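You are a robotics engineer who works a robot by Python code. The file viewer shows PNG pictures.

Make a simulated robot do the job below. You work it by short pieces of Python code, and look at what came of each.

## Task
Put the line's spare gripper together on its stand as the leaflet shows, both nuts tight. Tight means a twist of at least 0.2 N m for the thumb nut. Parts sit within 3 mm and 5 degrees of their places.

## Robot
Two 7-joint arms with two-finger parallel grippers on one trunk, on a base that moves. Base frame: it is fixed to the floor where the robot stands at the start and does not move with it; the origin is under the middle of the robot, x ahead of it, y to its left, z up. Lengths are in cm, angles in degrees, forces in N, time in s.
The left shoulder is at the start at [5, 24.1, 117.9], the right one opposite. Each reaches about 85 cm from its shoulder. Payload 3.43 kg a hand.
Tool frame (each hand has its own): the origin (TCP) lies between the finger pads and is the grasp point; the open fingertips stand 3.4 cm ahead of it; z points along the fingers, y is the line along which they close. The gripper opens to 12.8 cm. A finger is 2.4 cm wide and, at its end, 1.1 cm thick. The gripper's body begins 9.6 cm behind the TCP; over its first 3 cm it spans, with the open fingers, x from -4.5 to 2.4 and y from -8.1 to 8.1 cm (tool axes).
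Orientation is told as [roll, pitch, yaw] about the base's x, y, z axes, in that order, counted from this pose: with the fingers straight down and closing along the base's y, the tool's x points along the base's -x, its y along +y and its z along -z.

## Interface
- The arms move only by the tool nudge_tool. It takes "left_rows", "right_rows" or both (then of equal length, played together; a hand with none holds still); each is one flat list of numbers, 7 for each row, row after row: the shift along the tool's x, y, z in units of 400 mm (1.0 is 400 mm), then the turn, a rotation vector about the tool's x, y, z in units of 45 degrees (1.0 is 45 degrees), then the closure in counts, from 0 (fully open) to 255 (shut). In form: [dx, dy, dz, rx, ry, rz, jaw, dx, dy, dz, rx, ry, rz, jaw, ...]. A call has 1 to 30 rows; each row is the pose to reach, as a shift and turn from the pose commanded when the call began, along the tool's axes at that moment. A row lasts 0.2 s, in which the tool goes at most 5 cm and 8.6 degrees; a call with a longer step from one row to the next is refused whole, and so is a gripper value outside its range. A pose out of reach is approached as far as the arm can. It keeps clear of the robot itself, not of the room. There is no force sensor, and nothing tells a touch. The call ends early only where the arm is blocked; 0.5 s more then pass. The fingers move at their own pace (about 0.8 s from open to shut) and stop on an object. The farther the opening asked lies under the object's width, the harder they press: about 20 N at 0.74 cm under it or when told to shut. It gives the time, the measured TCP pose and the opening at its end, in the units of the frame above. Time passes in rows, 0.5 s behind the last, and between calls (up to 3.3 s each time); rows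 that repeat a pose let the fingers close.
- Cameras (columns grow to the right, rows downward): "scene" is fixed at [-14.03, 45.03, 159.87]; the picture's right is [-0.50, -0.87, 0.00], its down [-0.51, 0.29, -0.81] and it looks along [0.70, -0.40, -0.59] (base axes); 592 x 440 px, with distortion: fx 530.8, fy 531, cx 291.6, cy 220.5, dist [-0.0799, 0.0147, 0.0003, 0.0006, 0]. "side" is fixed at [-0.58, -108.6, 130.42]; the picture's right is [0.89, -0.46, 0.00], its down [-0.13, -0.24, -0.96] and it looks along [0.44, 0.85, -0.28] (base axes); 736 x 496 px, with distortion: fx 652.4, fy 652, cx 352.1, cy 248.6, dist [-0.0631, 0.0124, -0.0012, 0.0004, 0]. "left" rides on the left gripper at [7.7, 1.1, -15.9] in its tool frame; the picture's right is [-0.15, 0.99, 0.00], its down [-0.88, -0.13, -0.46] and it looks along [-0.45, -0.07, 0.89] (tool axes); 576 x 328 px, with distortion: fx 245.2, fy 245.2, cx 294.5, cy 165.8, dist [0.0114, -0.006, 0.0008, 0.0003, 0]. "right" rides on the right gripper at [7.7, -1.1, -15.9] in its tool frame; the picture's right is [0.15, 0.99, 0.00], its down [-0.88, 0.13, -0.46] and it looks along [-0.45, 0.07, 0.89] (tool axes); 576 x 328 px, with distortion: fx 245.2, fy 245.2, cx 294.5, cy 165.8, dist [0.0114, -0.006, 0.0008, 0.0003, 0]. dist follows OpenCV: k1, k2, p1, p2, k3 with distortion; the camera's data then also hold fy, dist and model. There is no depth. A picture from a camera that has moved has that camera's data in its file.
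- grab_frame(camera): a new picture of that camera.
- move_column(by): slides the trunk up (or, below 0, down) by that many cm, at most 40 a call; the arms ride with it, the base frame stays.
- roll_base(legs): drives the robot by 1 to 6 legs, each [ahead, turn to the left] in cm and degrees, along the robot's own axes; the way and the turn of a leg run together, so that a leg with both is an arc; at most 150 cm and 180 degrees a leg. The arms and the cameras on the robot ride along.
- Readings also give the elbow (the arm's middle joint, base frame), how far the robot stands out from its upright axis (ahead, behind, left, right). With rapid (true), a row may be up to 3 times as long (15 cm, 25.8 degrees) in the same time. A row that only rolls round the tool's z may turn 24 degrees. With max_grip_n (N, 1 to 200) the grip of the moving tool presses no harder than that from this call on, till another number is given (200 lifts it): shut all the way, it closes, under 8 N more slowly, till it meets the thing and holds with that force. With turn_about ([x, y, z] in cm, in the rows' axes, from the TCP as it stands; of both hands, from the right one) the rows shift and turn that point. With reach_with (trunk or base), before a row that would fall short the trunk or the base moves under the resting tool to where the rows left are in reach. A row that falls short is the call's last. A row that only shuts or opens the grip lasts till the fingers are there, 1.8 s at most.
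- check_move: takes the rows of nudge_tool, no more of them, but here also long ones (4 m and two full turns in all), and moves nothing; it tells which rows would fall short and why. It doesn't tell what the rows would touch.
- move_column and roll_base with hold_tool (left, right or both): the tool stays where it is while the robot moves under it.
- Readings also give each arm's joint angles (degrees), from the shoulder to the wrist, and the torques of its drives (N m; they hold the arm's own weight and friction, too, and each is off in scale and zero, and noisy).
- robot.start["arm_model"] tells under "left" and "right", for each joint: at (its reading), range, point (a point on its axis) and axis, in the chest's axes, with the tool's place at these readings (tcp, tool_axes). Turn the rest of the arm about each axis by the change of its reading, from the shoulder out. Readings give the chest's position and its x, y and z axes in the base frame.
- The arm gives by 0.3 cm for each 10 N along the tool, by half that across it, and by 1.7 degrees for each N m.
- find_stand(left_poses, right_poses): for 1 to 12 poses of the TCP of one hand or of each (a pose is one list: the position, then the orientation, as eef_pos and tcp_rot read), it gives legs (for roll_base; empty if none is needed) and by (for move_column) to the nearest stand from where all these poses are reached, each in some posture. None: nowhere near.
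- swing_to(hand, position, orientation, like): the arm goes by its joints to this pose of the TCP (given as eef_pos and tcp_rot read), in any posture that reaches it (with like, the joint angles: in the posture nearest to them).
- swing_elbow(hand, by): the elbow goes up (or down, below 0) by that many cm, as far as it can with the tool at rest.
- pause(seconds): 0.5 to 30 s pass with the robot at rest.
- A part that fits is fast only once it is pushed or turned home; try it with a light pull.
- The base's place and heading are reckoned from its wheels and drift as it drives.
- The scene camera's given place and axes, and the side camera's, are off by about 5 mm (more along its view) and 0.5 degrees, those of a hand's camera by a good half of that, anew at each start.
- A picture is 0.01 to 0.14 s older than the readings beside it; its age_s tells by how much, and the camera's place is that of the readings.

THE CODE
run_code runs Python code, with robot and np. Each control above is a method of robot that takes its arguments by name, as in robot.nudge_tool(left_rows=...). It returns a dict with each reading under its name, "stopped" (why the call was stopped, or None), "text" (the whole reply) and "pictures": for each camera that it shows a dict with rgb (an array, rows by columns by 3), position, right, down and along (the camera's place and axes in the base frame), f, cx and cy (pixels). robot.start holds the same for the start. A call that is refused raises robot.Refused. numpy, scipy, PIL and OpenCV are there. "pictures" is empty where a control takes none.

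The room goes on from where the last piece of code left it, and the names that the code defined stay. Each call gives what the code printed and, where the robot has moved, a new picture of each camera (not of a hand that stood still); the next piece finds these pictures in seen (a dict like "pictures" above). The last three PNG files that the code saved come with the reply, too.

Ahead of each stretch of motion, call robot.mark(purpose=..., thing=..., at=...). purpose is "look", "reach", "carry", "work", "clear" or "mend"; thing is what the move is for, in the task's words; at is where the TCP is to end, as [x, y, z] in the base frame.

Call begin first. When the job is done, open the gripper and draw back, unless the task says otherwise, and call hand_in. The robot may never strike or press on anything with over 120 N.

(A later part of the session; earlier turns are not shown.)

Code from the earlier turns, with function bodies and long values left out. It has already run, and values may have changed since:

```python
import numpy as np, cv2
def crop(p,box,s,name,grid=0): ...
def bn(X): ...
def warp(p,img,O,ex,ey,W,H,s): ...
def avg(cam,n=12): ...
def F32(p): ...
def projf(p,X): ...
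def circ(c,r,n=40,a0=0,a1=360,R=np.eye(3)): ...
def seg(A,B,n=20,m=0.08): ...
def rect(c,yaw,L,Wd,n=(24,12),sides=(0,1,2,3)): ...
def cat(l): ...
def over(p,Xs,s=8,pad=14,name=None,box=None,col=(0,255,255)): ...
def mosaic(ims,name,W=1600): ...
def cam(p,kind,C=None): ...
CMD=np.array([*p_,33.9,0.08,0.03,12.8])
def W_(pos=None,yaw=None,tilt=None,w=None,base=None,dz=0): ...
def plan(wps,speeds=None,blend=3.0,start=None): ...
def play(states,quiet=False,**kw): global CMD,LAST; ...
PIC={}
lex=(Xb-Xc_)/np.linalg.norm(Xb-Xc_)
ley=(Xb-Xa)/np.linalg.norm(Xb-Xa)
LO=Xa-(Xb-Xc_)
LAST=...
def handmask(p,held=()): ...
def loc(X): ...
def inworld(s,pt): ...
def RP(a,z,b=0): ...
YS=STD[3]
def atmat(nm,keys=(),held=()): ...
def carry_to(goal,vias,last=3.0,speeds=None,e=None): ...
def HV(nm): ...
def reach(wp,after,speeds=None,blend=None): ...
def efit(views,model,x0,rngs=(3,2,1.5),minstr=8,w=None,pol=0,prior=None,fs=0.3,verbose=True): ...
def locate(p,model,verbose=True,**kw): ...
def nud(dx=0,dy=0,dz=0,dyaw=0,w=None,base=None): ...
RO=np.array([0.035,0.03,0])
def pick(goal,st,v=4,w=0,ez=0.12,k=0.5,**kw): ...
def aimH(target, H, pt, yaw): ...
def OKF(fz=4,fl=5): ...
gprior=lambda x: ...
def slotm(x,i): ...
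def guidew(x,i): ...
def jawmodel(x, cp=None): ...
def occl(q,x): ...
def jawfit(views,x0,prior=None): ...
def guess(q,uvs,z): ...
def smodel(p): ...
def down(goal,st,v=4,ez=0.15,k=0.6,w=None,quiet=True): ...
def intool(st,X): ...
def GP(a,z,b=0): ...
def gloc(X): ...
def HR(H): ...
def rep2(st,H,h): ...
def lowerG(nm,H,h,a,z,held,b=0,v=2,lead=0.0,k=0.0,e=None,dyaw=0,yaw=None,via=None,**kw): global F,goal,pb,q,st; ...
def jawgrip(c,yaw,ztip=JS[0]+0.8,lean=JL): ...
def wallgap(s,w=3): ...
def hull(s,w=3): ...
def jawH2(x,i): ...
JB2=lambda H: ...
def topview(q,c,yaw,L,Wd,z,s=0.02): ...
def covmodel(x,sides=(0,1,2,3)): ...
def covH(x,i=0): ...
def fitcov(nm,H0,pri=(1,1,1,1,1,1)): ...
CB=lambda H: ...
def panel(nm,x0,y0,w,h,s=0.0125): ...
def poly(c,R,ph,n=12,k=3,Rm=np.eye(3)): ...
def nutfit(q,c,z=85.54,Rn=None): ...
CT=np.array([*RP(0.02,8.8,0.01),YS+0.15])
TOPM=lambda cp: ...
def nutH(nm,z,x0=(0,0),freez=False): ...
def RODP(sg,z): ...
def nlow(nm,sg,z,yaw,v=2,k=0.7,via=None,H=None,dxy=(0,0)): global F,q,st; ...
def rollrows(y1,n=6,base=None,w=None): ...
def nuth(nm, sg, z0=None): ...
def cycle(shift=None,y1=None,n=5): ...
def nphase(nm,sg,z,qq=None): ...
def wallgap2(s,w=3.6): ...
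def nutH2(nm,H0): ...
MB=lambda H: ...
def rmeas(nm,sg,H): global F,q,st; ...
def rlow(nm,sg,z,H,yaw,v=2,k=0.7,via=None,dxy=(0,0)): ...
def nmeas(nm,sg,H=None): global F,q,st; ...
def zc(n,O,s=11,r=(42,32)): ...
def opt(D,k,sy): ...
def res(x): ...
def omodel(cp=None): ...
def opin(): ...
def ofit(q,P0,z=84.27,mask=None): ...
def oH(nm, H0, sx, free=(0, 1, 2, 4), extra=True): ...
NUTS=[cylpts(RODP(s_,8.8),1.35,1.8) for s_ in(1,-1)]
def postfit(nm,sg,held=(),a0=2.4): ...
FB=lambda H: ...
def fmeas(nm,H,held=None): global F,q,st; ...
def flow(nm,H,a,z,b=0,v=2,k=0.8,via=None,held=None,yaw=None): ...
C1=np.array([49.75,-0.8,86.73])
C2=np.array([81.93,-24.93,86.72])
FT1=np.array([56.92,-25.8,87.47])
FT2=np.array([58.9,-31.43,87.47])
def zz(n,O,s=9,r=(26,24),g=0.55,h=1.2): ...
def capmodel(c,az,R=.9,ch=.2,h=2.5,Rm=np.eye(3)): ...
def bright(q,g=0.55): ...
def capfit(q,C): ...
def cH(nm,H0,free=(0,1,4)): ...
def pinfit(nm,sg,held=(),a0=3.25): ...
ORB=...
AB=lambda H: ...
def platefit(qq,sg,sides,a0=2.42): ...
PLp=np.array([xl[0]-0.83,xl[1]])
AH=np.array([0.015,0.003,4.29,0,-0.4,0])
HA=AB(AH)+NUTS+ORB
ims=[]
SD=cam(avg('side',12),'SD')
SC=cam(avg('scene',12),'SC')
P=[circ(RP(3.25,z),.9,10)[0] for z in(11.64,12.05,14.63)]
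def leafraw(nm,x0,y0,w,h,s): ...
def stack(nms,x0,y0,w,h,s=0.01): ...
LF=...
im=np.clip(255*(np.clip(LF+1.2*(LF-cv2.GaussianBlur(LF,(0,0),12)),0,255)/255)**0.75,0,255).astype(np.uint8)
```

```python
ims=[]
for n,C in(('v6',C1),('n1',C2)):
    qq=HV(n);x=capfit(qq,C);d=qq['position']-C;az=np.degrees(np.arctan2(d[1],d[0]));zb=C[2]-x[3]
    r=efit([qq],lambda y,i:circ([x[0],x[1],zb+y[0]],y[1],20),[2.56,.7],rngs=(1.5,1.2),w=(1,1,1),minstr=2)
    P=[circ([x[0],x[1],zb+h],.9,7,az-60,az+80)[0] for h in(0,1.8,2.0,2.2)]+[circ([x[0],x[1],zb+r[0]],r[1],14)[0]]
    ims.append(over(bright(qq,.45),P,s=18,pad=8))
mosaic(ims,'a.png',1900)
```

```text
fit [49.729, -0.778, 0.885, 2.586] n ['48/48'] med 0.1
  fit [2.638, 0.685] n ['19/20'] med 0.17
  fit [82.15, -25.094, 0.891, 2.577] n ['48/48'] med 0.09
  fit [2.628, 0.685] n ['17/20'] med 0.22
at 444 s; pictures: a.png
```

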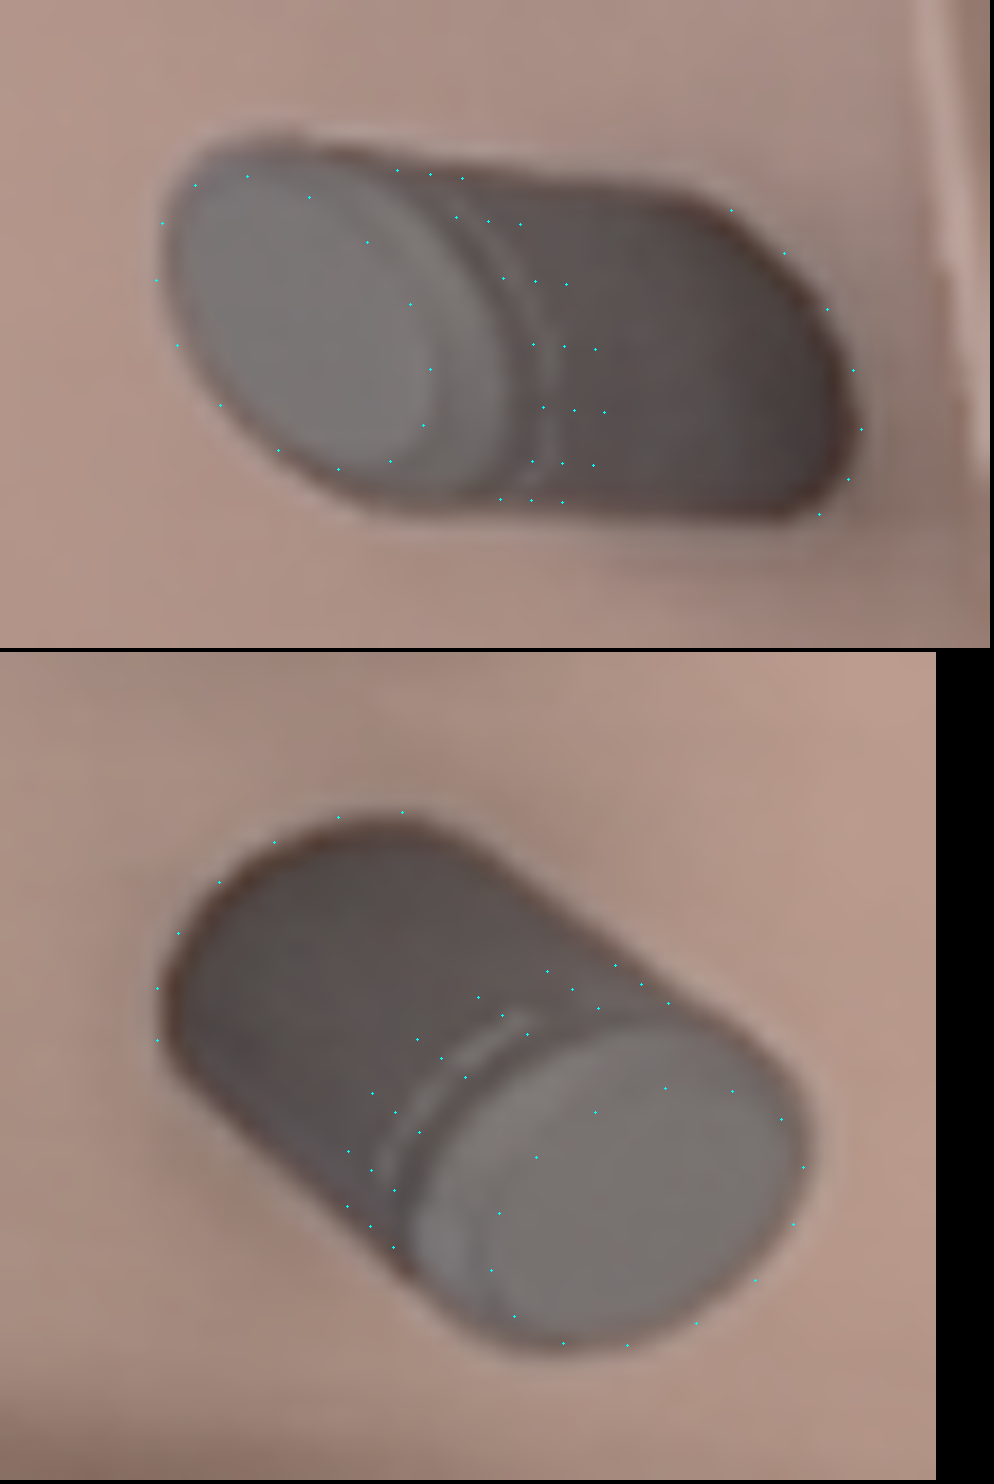

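```python
robot.mark(purpose='clear',thing='first black cap',at=[float(v) for v in CMD[:3]+[0,0,1.0]])
s=nud(0.02,0,0.97);play(np.vstack([plan([s],[4]),s,W_(base=s,w=3.4)]),quiet=True)
C2=np.array([82.08,-25.05,86.79]);hov=W_([C2[0],C2[1],91.0],YS,(0,0),3.4)
wp=[W_([CMD[0],CMD[1],105.6]),W_([54,9,105],YS,(0,0),3.4),W_([79,-21,97],YS,(0,0),3.4),hov]
after=[W_(base=hov,dz=-2.4),W_(base=hov,dz=7),W_([52,12,107],YS,(0,0)),W_([*RP(-3.3,0)[:2],107],YS,(0,0)),W_([*RP(-3.3,0)[:2],102.5],YS,(0,0))]
hh=hull(hov);print('min u',hh[:,1].reshape(3,8).min(1),'max n',hh[:,0].reshape(3,8).max(1),bn(C2))
robot.mark(purpose='reach',thing='second black cap',at=[float(C2[0]),float(C2[1]),88.6])
print(reach(wp,after,blend=[1.0,4,3]))
st,q=atmat('z0');print(st-CMD[:6]);q['mask']=PIC['z0']['mask']
x=capfit(q,C2);print(intool(st,[x[0],x[1],C2[2]]));
SD=cam(avg('side',24),'SD');SC=cam(avg('scene',24),'SC')
P=[circ(RP(3.22,z),r_,10)[0] for z,r_ in((12.05,.9),(14.45,.9))]+[rect(RP(sg*(2.42+.155),z),YS,2.65,2.18,(5,4))[0] for sg in(1,-1) for z in(11.64,)]+[rect(RP(sg*2.42,8.95),YS,2.34,2.18,(5,4))[0] for sg in(1,-1)]+[circ(RP(-3.28,14.03),.44,6)[0],rect(CT[:3],CT[3],12.39,5.59,(14,8))[0]]
mosaic([over(bright(SD,.7),P,s=22,pad=5)],'a.png',1900);mosaic([over(bright(SC,.7),P,s=14,pad=5),capfit.im],'b.png',1900)
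```

```text
min u [-55.24 -45.5  -55.54] max n [77.96 71.25 74.9 ] [ 69.58 -50.23  86.79]
t=449.8 rows=20 cmd [ 82.08 -25.05  91.   -67.41   0.     0.     3.4 ] err [-0.09 -0.17  0.19 -0.26  0.14 -0.02] w 3.36 q [90.1, 73.9, -96.2, 58.2, -86.8, 84.8, -94.2] tau [14.2, -0.01, 4.24, -0.03, -0.1, -0.12, 0.08]
True
[-0.09 -0.17  0.19 -0.26  0.14 -0.02]
  fit [81.916, -25.093, 0.886, 2.564] n ['48/48'] med 0.09
[ 0.13 -0.02  4.4 ]
at 450 s; pictures: scene, right, side, a.png, b.png
```

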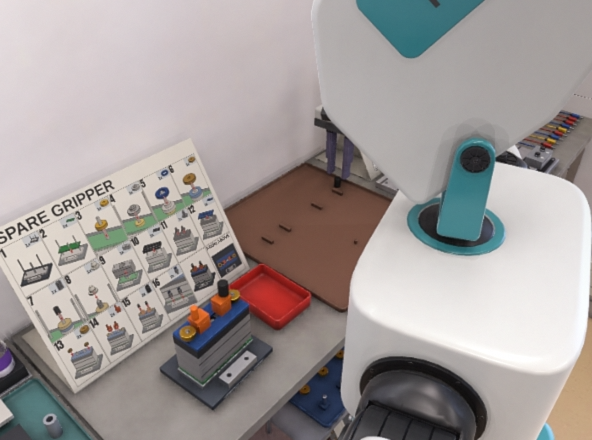

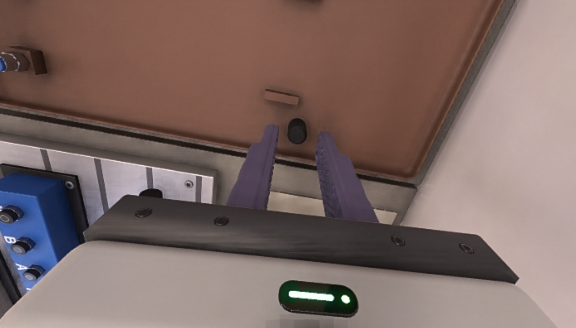

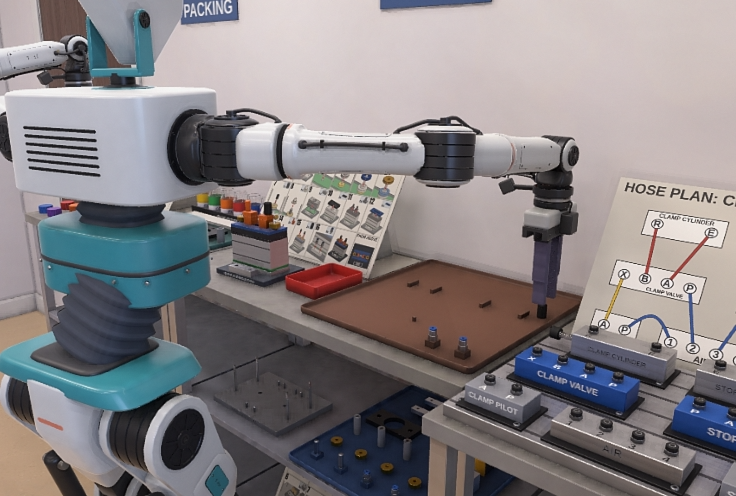

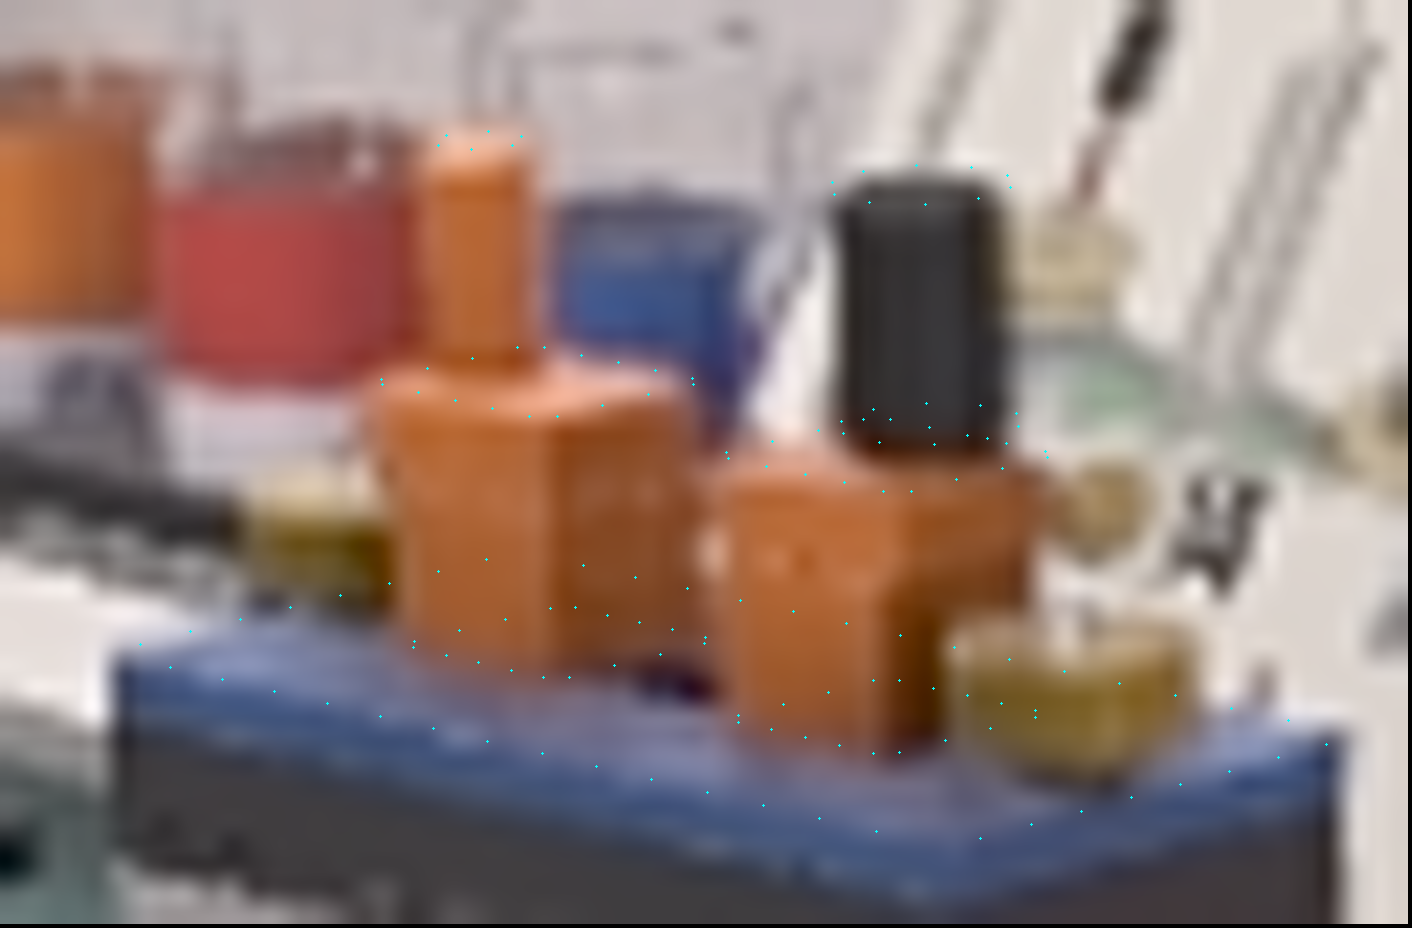

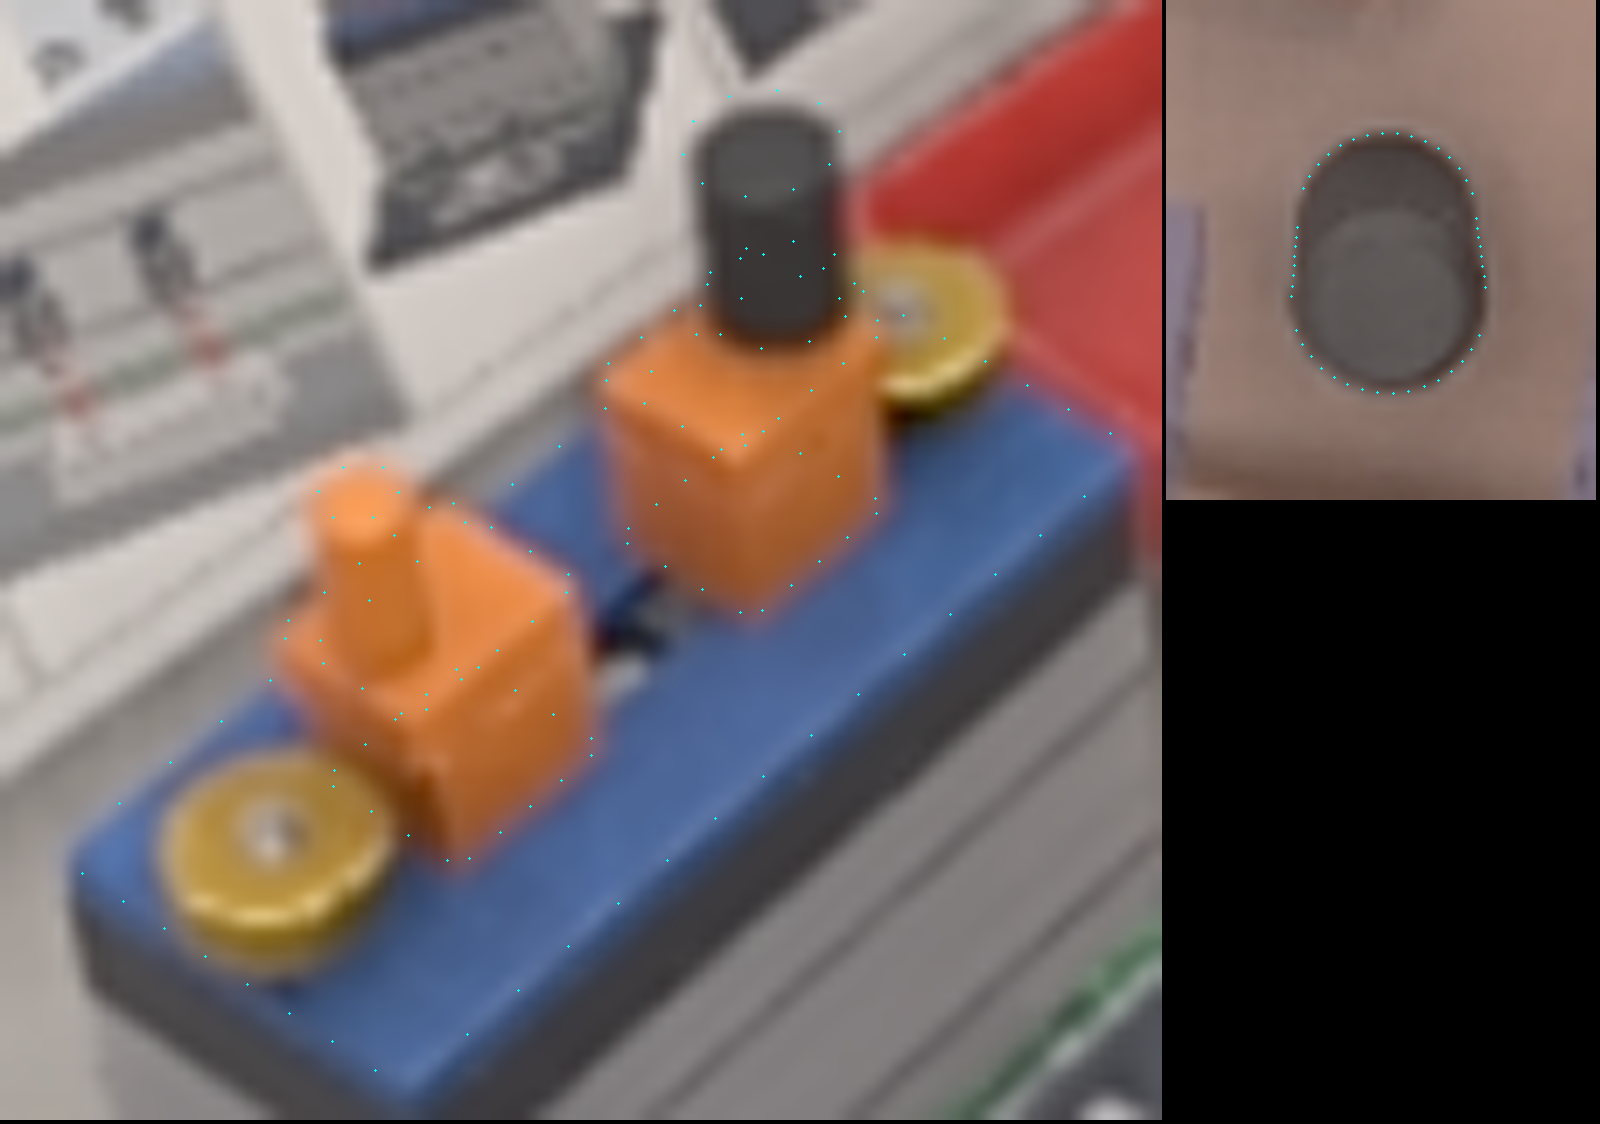

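```python
qz=q;stz=st;xz=x
for n in('a4','a5','a6','a7','a8'):
    p=PIC[n];p['mask']=handmask(p,HA);s_,qq=locate(p,smodel(p),minstr=4,verbose=False);qq['mask']=None
    e=efit([qq],lambda y,i:seg(RP(y[0],11.64,-.9),RP(y[0],11.64,.9),14),[1.2],rngs=(3,1.5),w=(1,1,1),minstr=3,verbose=False)
    eb=efit([qq],lambda y,i:seg(RP(y[0],8.9,-.9),RP(y[0],8.9,.9),14),[1.2],rngs=(3,1.5),w=(1,1,1),minstr=3,verbose=False)
    zc_={'a4':13.54,'a5':12.53}.get(n,12.05)
    c=efit([qq],lambda y,i:circ(RP(y[0],zc_,y[1]),.895,14,YS+125,YS+235),[3.22,0.03],rngs=(3,1.5),w=(1,1,1),minstr=3,verbose=False)
    c2=efit([qq],lambda y,i:circ(RP(y[0],zc_+2.38,y[1]),.895,14,YS-55,YS+55),[3.22,0.03],rngs=(3,1.5),w=(1,1,1),minstr=3,verbose=False)
    print(n,'edge',e,eb,'cap',c,c2,'diff',round(c[0]-e[0],3),round(c2[0]-e[0],3),loc(qq['position']))
q=qz;st=stz;x=xz
```

```text
a4 edge [1.16] [1.16] cap [ 3.13 -0.05] [ 3.11 -0.04] diff 1.966 1.944 [-4.48 -1.17 34.34]
a5 edge [1.26] [1.22] cap [3.27 0.07] [3.24 0.1 ] diff 2.007 1.984 [-4.31 -1.03 33.34]
a6 edge [1.26] [1.23] cap [3.25 0.03] [3.25 0.07] diff 1.986 1.984 [-4.25 -1.14 32.86]
a7 edge [1.26] [1.24] cap [3.25 0.02] [3.25 0.04] diff 1.992 1.994 [-4.27 -1.27 32.88]
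a8 edge [1.2] [1.23] cap [ 3.2 -0. ] [3.18 0.01] diff 2.001 1.983 [-4.27 -1.36 32.63]
at 450 s; pictures: none, as the robot has not moved
```

```python
robot.mark(purpose='reach',thing='second black cap',at=[float(x[0]),float(x[1]),88.7])
g=np.array([x[0],x[1],84.21+1.05+3.43,YS,0,0])
pick(g,st,v=4,ez=0.15,k=0.6);print('w',LAST['right_gripper_width'])
st,q=atmat('z1');print(st-g,intool(st,[x[0],x[1],84.21]))
H0=np.array([*intool(st,[x[0],x[1],84.21]),0,0,0]);H0[1]=0
ZH=cH('z1',H0);im0=cH.im
if 1.6<LAST['right_gripper_width']<1.9 and abs(ZH[4])<3:
    ZH[4]=0;goal=aimH(RP(PLp[0],15.0,PLp[1]),ZH,[0,0,0],YS);print(goal)
    robot.mark(purpose='carry',thing='second black cap',at=[float(v) for v in goal[:3]-[0,0,3]])
    ok=carry_to(goal,[W_(dz=6),W_([53,11,107.3])],last=1.8)
    REF=LAST;HZ=AB(ZH)+NUTS+ORB
    fmeas('z2',ZH,HZ);H=cH('z2',ZH)
    qq=dict(q);qq['mask']=handmask(PIC['z2'],AB(ZH));xl=platefit(qq,-1,('out',),2.47)
    mosaic([im0,cH.im,platefit.im],'a.png',1800)
```

```text
w 1.67
[-0.05  0.08 -0.12 -0.26 -0.07 -0.09] [-0.08  0.01  4.36]
  fit [-0.057, 0.015, -1.633] n ['28/28'] med 0.11
[ 44.03  28.31 105.56 -67.41   0.     0.  ]
t=456.6 rows=21 cmd [ 43.96  28.33 105.48 -67.41   0.     0.     0.  ] err [ 0.01  0.12 -0.09 -0.27  0.02 -0.11] w 1.67 q [106.4, 8.2, -89.0, 87.0, -74.1, 94.2, 1.1] tau [20.29, 2.04, 4.93, -1.21, -0.01, 0.05, -0.02]
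z2 t 456.6 err [ 0.09  0.15 -0.11 -0.34  0.03  0.  ] bottom [-3.46  0.11 14.81] F [0. 0. 0.] Mz -0.02 w 1.67
  fit [-0.049, 0.025, -2.066] n ['27/28'] med 0.12
  fit [-2.564, 0.058, 0.646] n ['17/40'] med 0.21
at 457 s; pictures: scene, right, side, a.png
```

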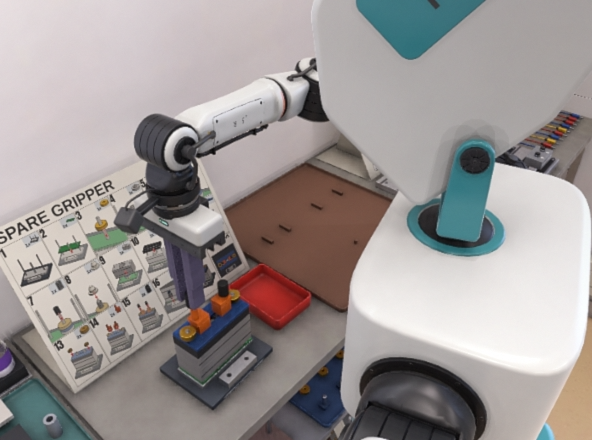

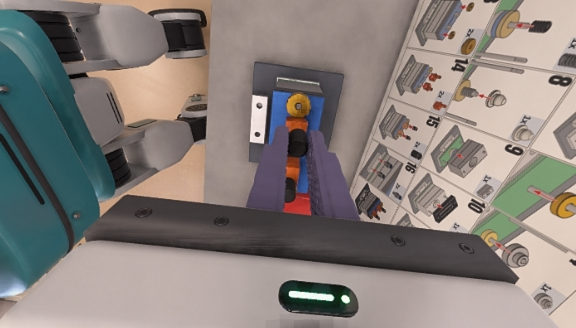

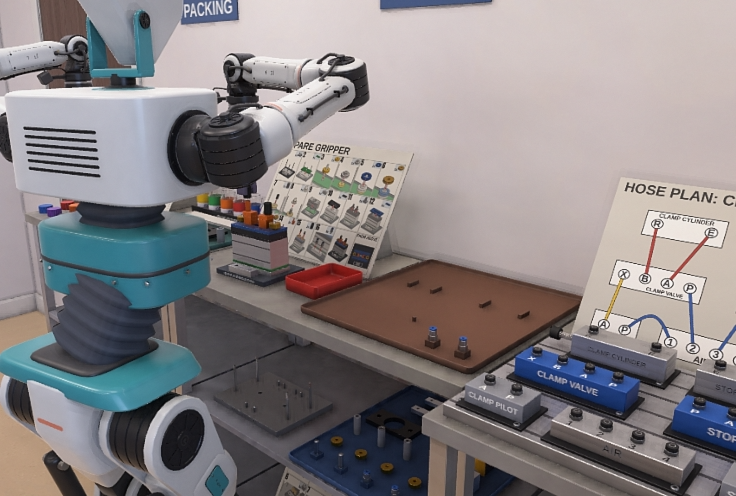

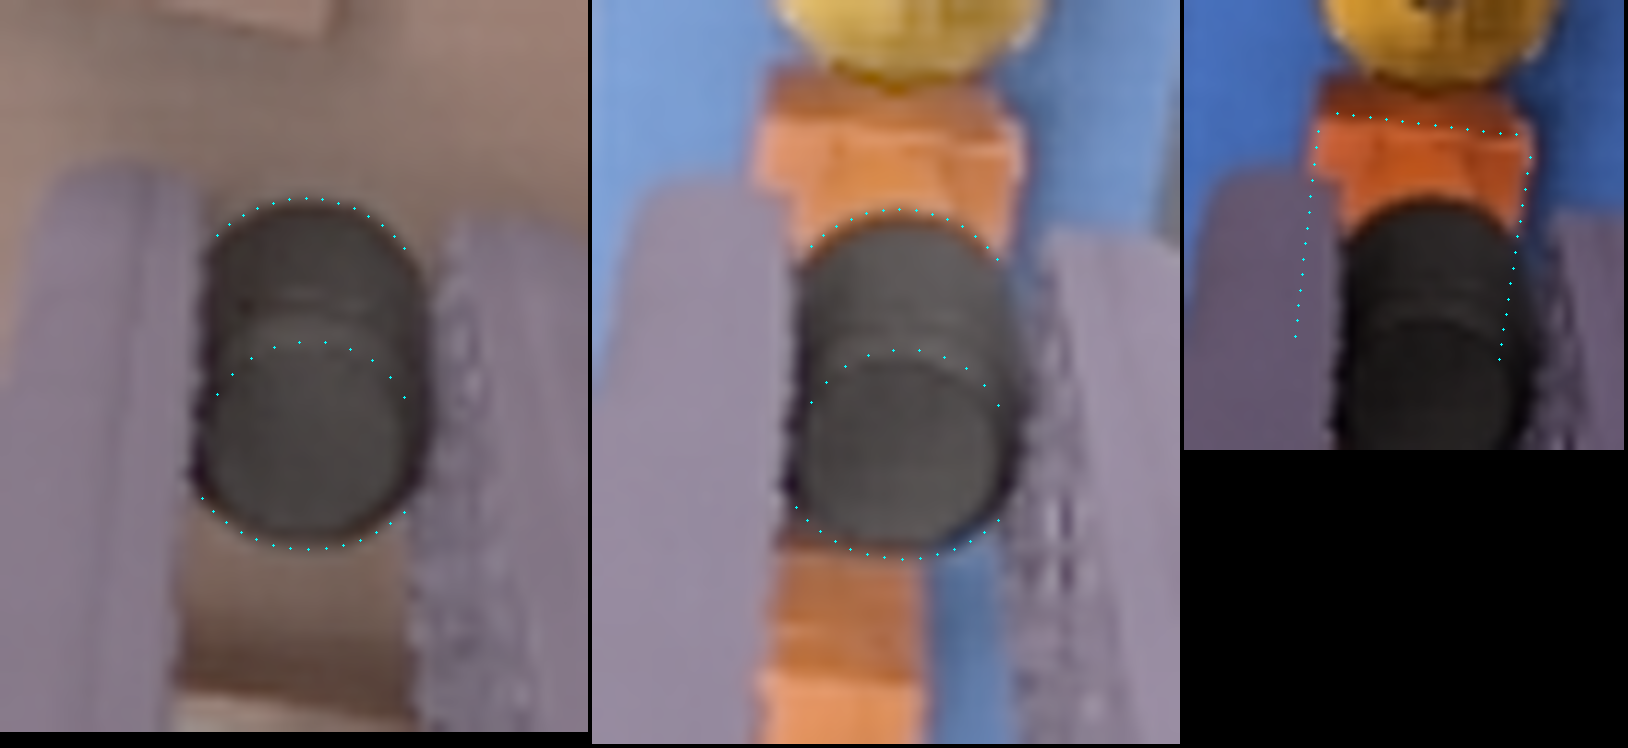

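```python
ZH=np.array([-0.045,0.02,4.36,0,-0.8,0]);PLp=np.array([-3.33,0.04])
flow('z3',ZH,PLp[0],14.3,b=PLp[1],k=0.7,held=HZ);REF=LAST
pb=loc(inworld(st,ZH[:3]))-RO;ims=[]
if np.linalg.norm(pb[:2]-PLp)<0.13:
    flow('z4',ZH,PLp[0],13.5,b=PLp[1],k=1.0,v=1.3,held=HZ,via=[14.2]);H=cH('z4',ZH);ims.append(cH.im)
    if OKF(2.5,4):
        flow('z5',ZH,-3.29,11.62,b=0.02,k=0.85,v=2,held=HZ);H=cH('z5',ZH);ims.append(cH.im)
if ims: mosaic(ims,'a.png',1800)
```

```text
z3 t 457.3 err [ 0.09  0.05 -0.02 -0.36  0.01 -0.1 ] bottom [-3.28  0.04 14.33] F [ 0.47 -0.13  0.49] Mz 0.0 w 1.67
z4 t 458.8 err [ 0.04  0.07  0.02 -0.29 -0.17 -0.15] bottom [-3.35  0.01 13.54] F [0.18 0.03 0.25] Mz 0.03 w 1.67
  fit [-0.049, 0.022, -2.099] n ['28/28'] med 0.17
z5 t 460.5 err [ 0.07  0.06  0.43 -0.32  0.09 -0.18] bottom [-3.28  0.05 12.03] F [ 0.41  1.17 10.27] Mz 0.09 w 1.66
  fit [-0.049, 0.001, -1.476] n ['27/28'] med 0.1
at 461 s; pictures: scene, right, side, a.png
```

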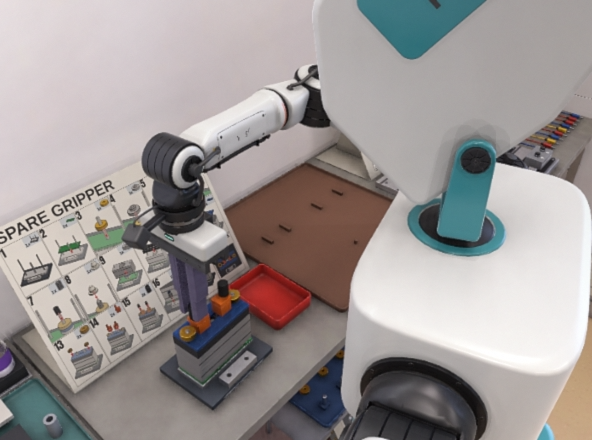

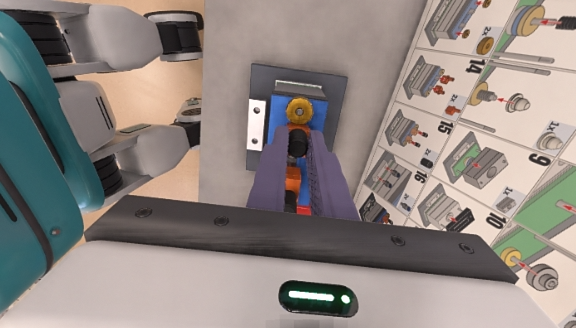

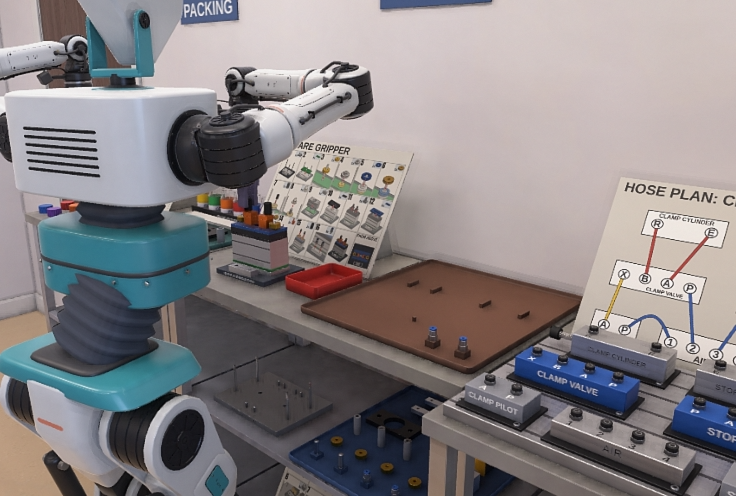

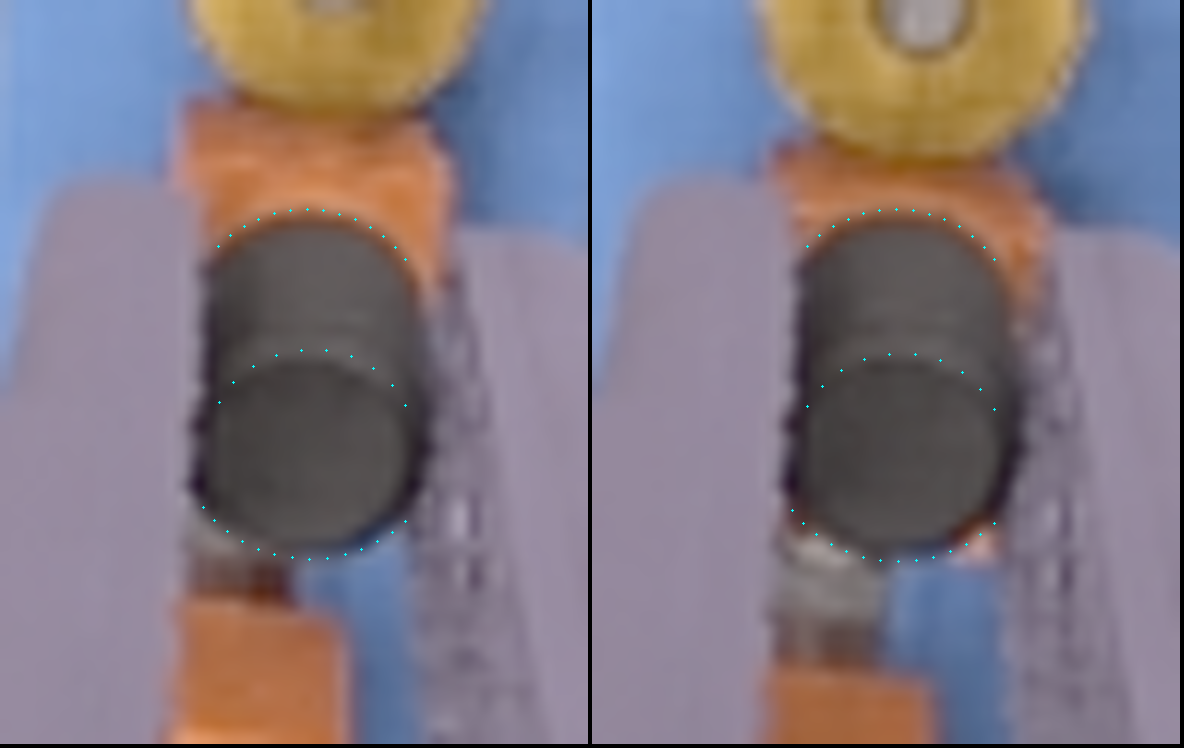

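```python
def fitmodel(c,az,ph,D):
    rb,zh1,af,zh0=D   # blue radius; hex top and bottom below the blue top; across flats
    l=[circ([0,0,0],rb,24),circ([0,0,0],.27,12)];Rc=af/2/np.cos(np.pi/6)
    P=lambda a,z:np.array([Rc*np.cos(np.radians(a)),Rc*np.sin(np.radians(a)),-z])
    for k in range(6):
        a=ph+60*k
        if np.cos(np.radians(a-az))>0.35: l+=[seg(P(a-30,zh0),P(a+30,zh0),6),seg(P(a-30,zh1),P(a+30,zh1),6)]
    X,Tn=cat(l);return X+c,Tn
vs=[('v1',FT1),('v0',FT1),('v0',FT2),('n0',FT2),('n1',FT2),('j0',FT2),('n0',FT1),('z0',FT2)];ims=[]
for n,C in vs:
    qq=HV(n);d=qq['position']-C;az=np.degrees(np.arctan2(d[1],d[0]))
    x=efit([qq],lambda x,i:cat([circ([x[0],x[1],C[2]],x[2],24)]),[C[0],C[1],.72],rngs=(4,2,1.2),w=(-1,0,1),verbose=False)
    print(n,x);c=np.array([x[0],x[1],C[2]])
    ims.append(over(bright(qq,.8),fitmodel(c,az,-71.15,[x[2],1.45,1.6,2.25])[0],s=11,pad=12))
mosaic(ims,'a.png',1900)
LT=stack(['n25','n7','n8','n9','n10','n11','n12','n13','n14','n15','n16','n17','n18','n20','n22','n24','m6','m8','m10','m12','m14','a0','a1'],34.2,22.5,7.0,6.0,0.007)
im=np.clip(255*(np.clip(LT+1.2*(LT-cv2.GaussianBlur(LT,(0,0),10)),0,255)/255)**0.7,0,255).astype(np.uint8);crop(im,(0,0,im.shape[1],im.shape[0]),1.4,'b.png',grid=100);
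```

```text
v1 [ 56.83 -25.76   0.66]
v0 [ 56.88 -25.66   0.65]
v0 [ 58.71 -31.17   0.61]
n0 [ 58.92 -31.49   0.63]
n1 [ 59.06 -31.52   0.63]
j0 [ 58.94 -31.51   0.63]
n0 [ 57.01 -25.85   0.63]
z0 [ 59.08 -31.39   0.64]
21
at 461 s; pictures: b.png
```

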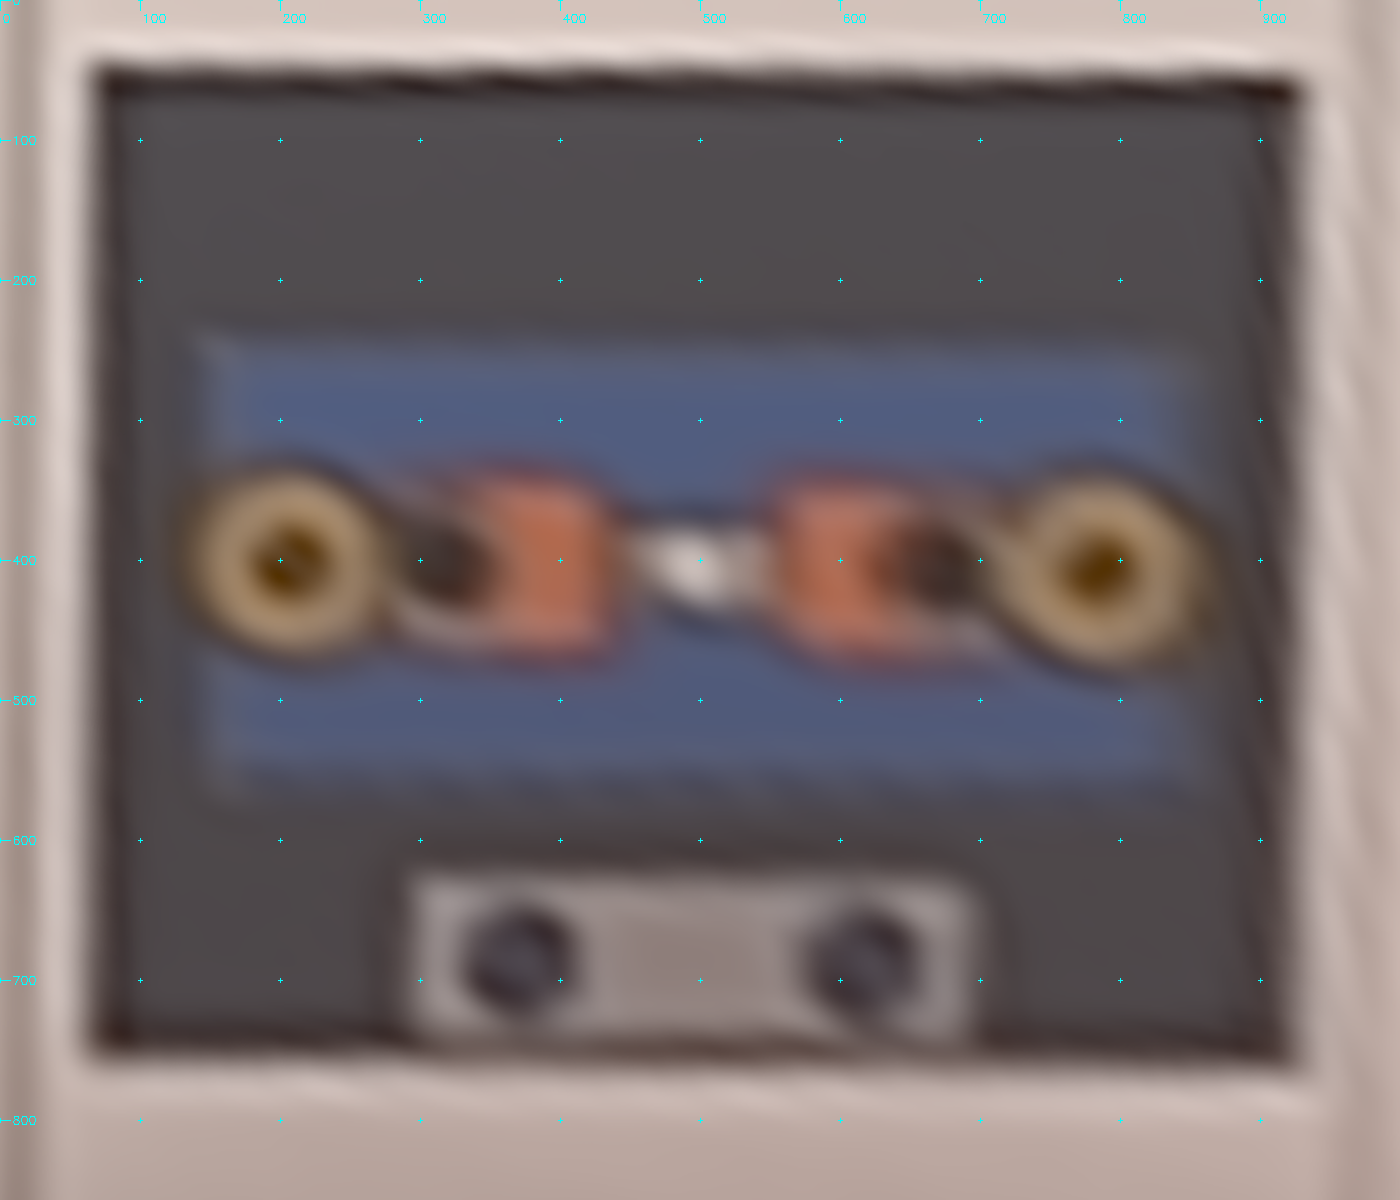

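```python
print([i.shape for i in ims]);mosaic(ims[:6],'a.png',1700)
best_=[]
T=LO+lex*37.7+ley*27.3
for n,p in PIC.items():
    try: qq=cam(p,'R')
    except Exception: continue
    uv=projf(qq,[T,T+lex*.1,T+ley*.1]);d=(T-qq['position'])@qq['along']
    if d>0 and 25<uv[0,0]<550 and 15<uv[0,1]<(185 if 60<uv[0,0]<500 else 240):
        J=np.stack([uv[1]-uv[0],uv[2]-uv[0]])*10;best_.append((round(np.linalg.svd(J)[1][1],1),n))
best_.sort(reverse=True);print(best_[:14])
L2=stack([n for s_,n in best_[:8]],35.6,26.3,4.2,2.0,0.005)
im=np.clip(255*(np.clip(L2+1.2*(L2-cv2.GaussianBlur(L2,(0,0),12)),0,255)/255)**0.7,0,255).astype(np.uint8)
L3=stack(['n25','f2','f3','f4','f5','f6','f8','a2','a3','a4','a5','a6','j10','j11','j12','j13','e2','e3','e4','e5'],20.9,21.5,6.2,6.0,0.007)
im3=np.clip(255*(np.clip(L3+1.2*(L3-cv2.GaussianBlur(L3,(0,0),10)),0,255)/255)**0.8,0,255).astype(np.uint8)
mosaic([im,im3],'b.png',1800)
```

```text
[(583, 737, 3), (561, 693, 3), (561, 704, 3), (539, 605, 3), (572, 649, 3), (462, 649, 3), (440, 671, 3), (473, 528, 3)]
[(np.float64(12.3), 'y0'), (np.float64(12.0), 'a0'), (np.float64(6.1), 'v5'), (np.float64(5.9), 'v4'), (np.float64(5.7), 'v3'), (np.float64(5.5), 'n9'), (np.float64(5.5), 'n24'), (np.float64(5.5), 'n18'), (np.float64(5.5), 'n17'), (np.float64(5.5), 'n14'), (np.float64(5.5), 'n13'), (np.float64(5.5), 'n12'), (np.float64(5.4), 'n8'), (np.float64(5.4), 'n23')]
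1
20
at 461 s; pictures: a.png, b.png
```

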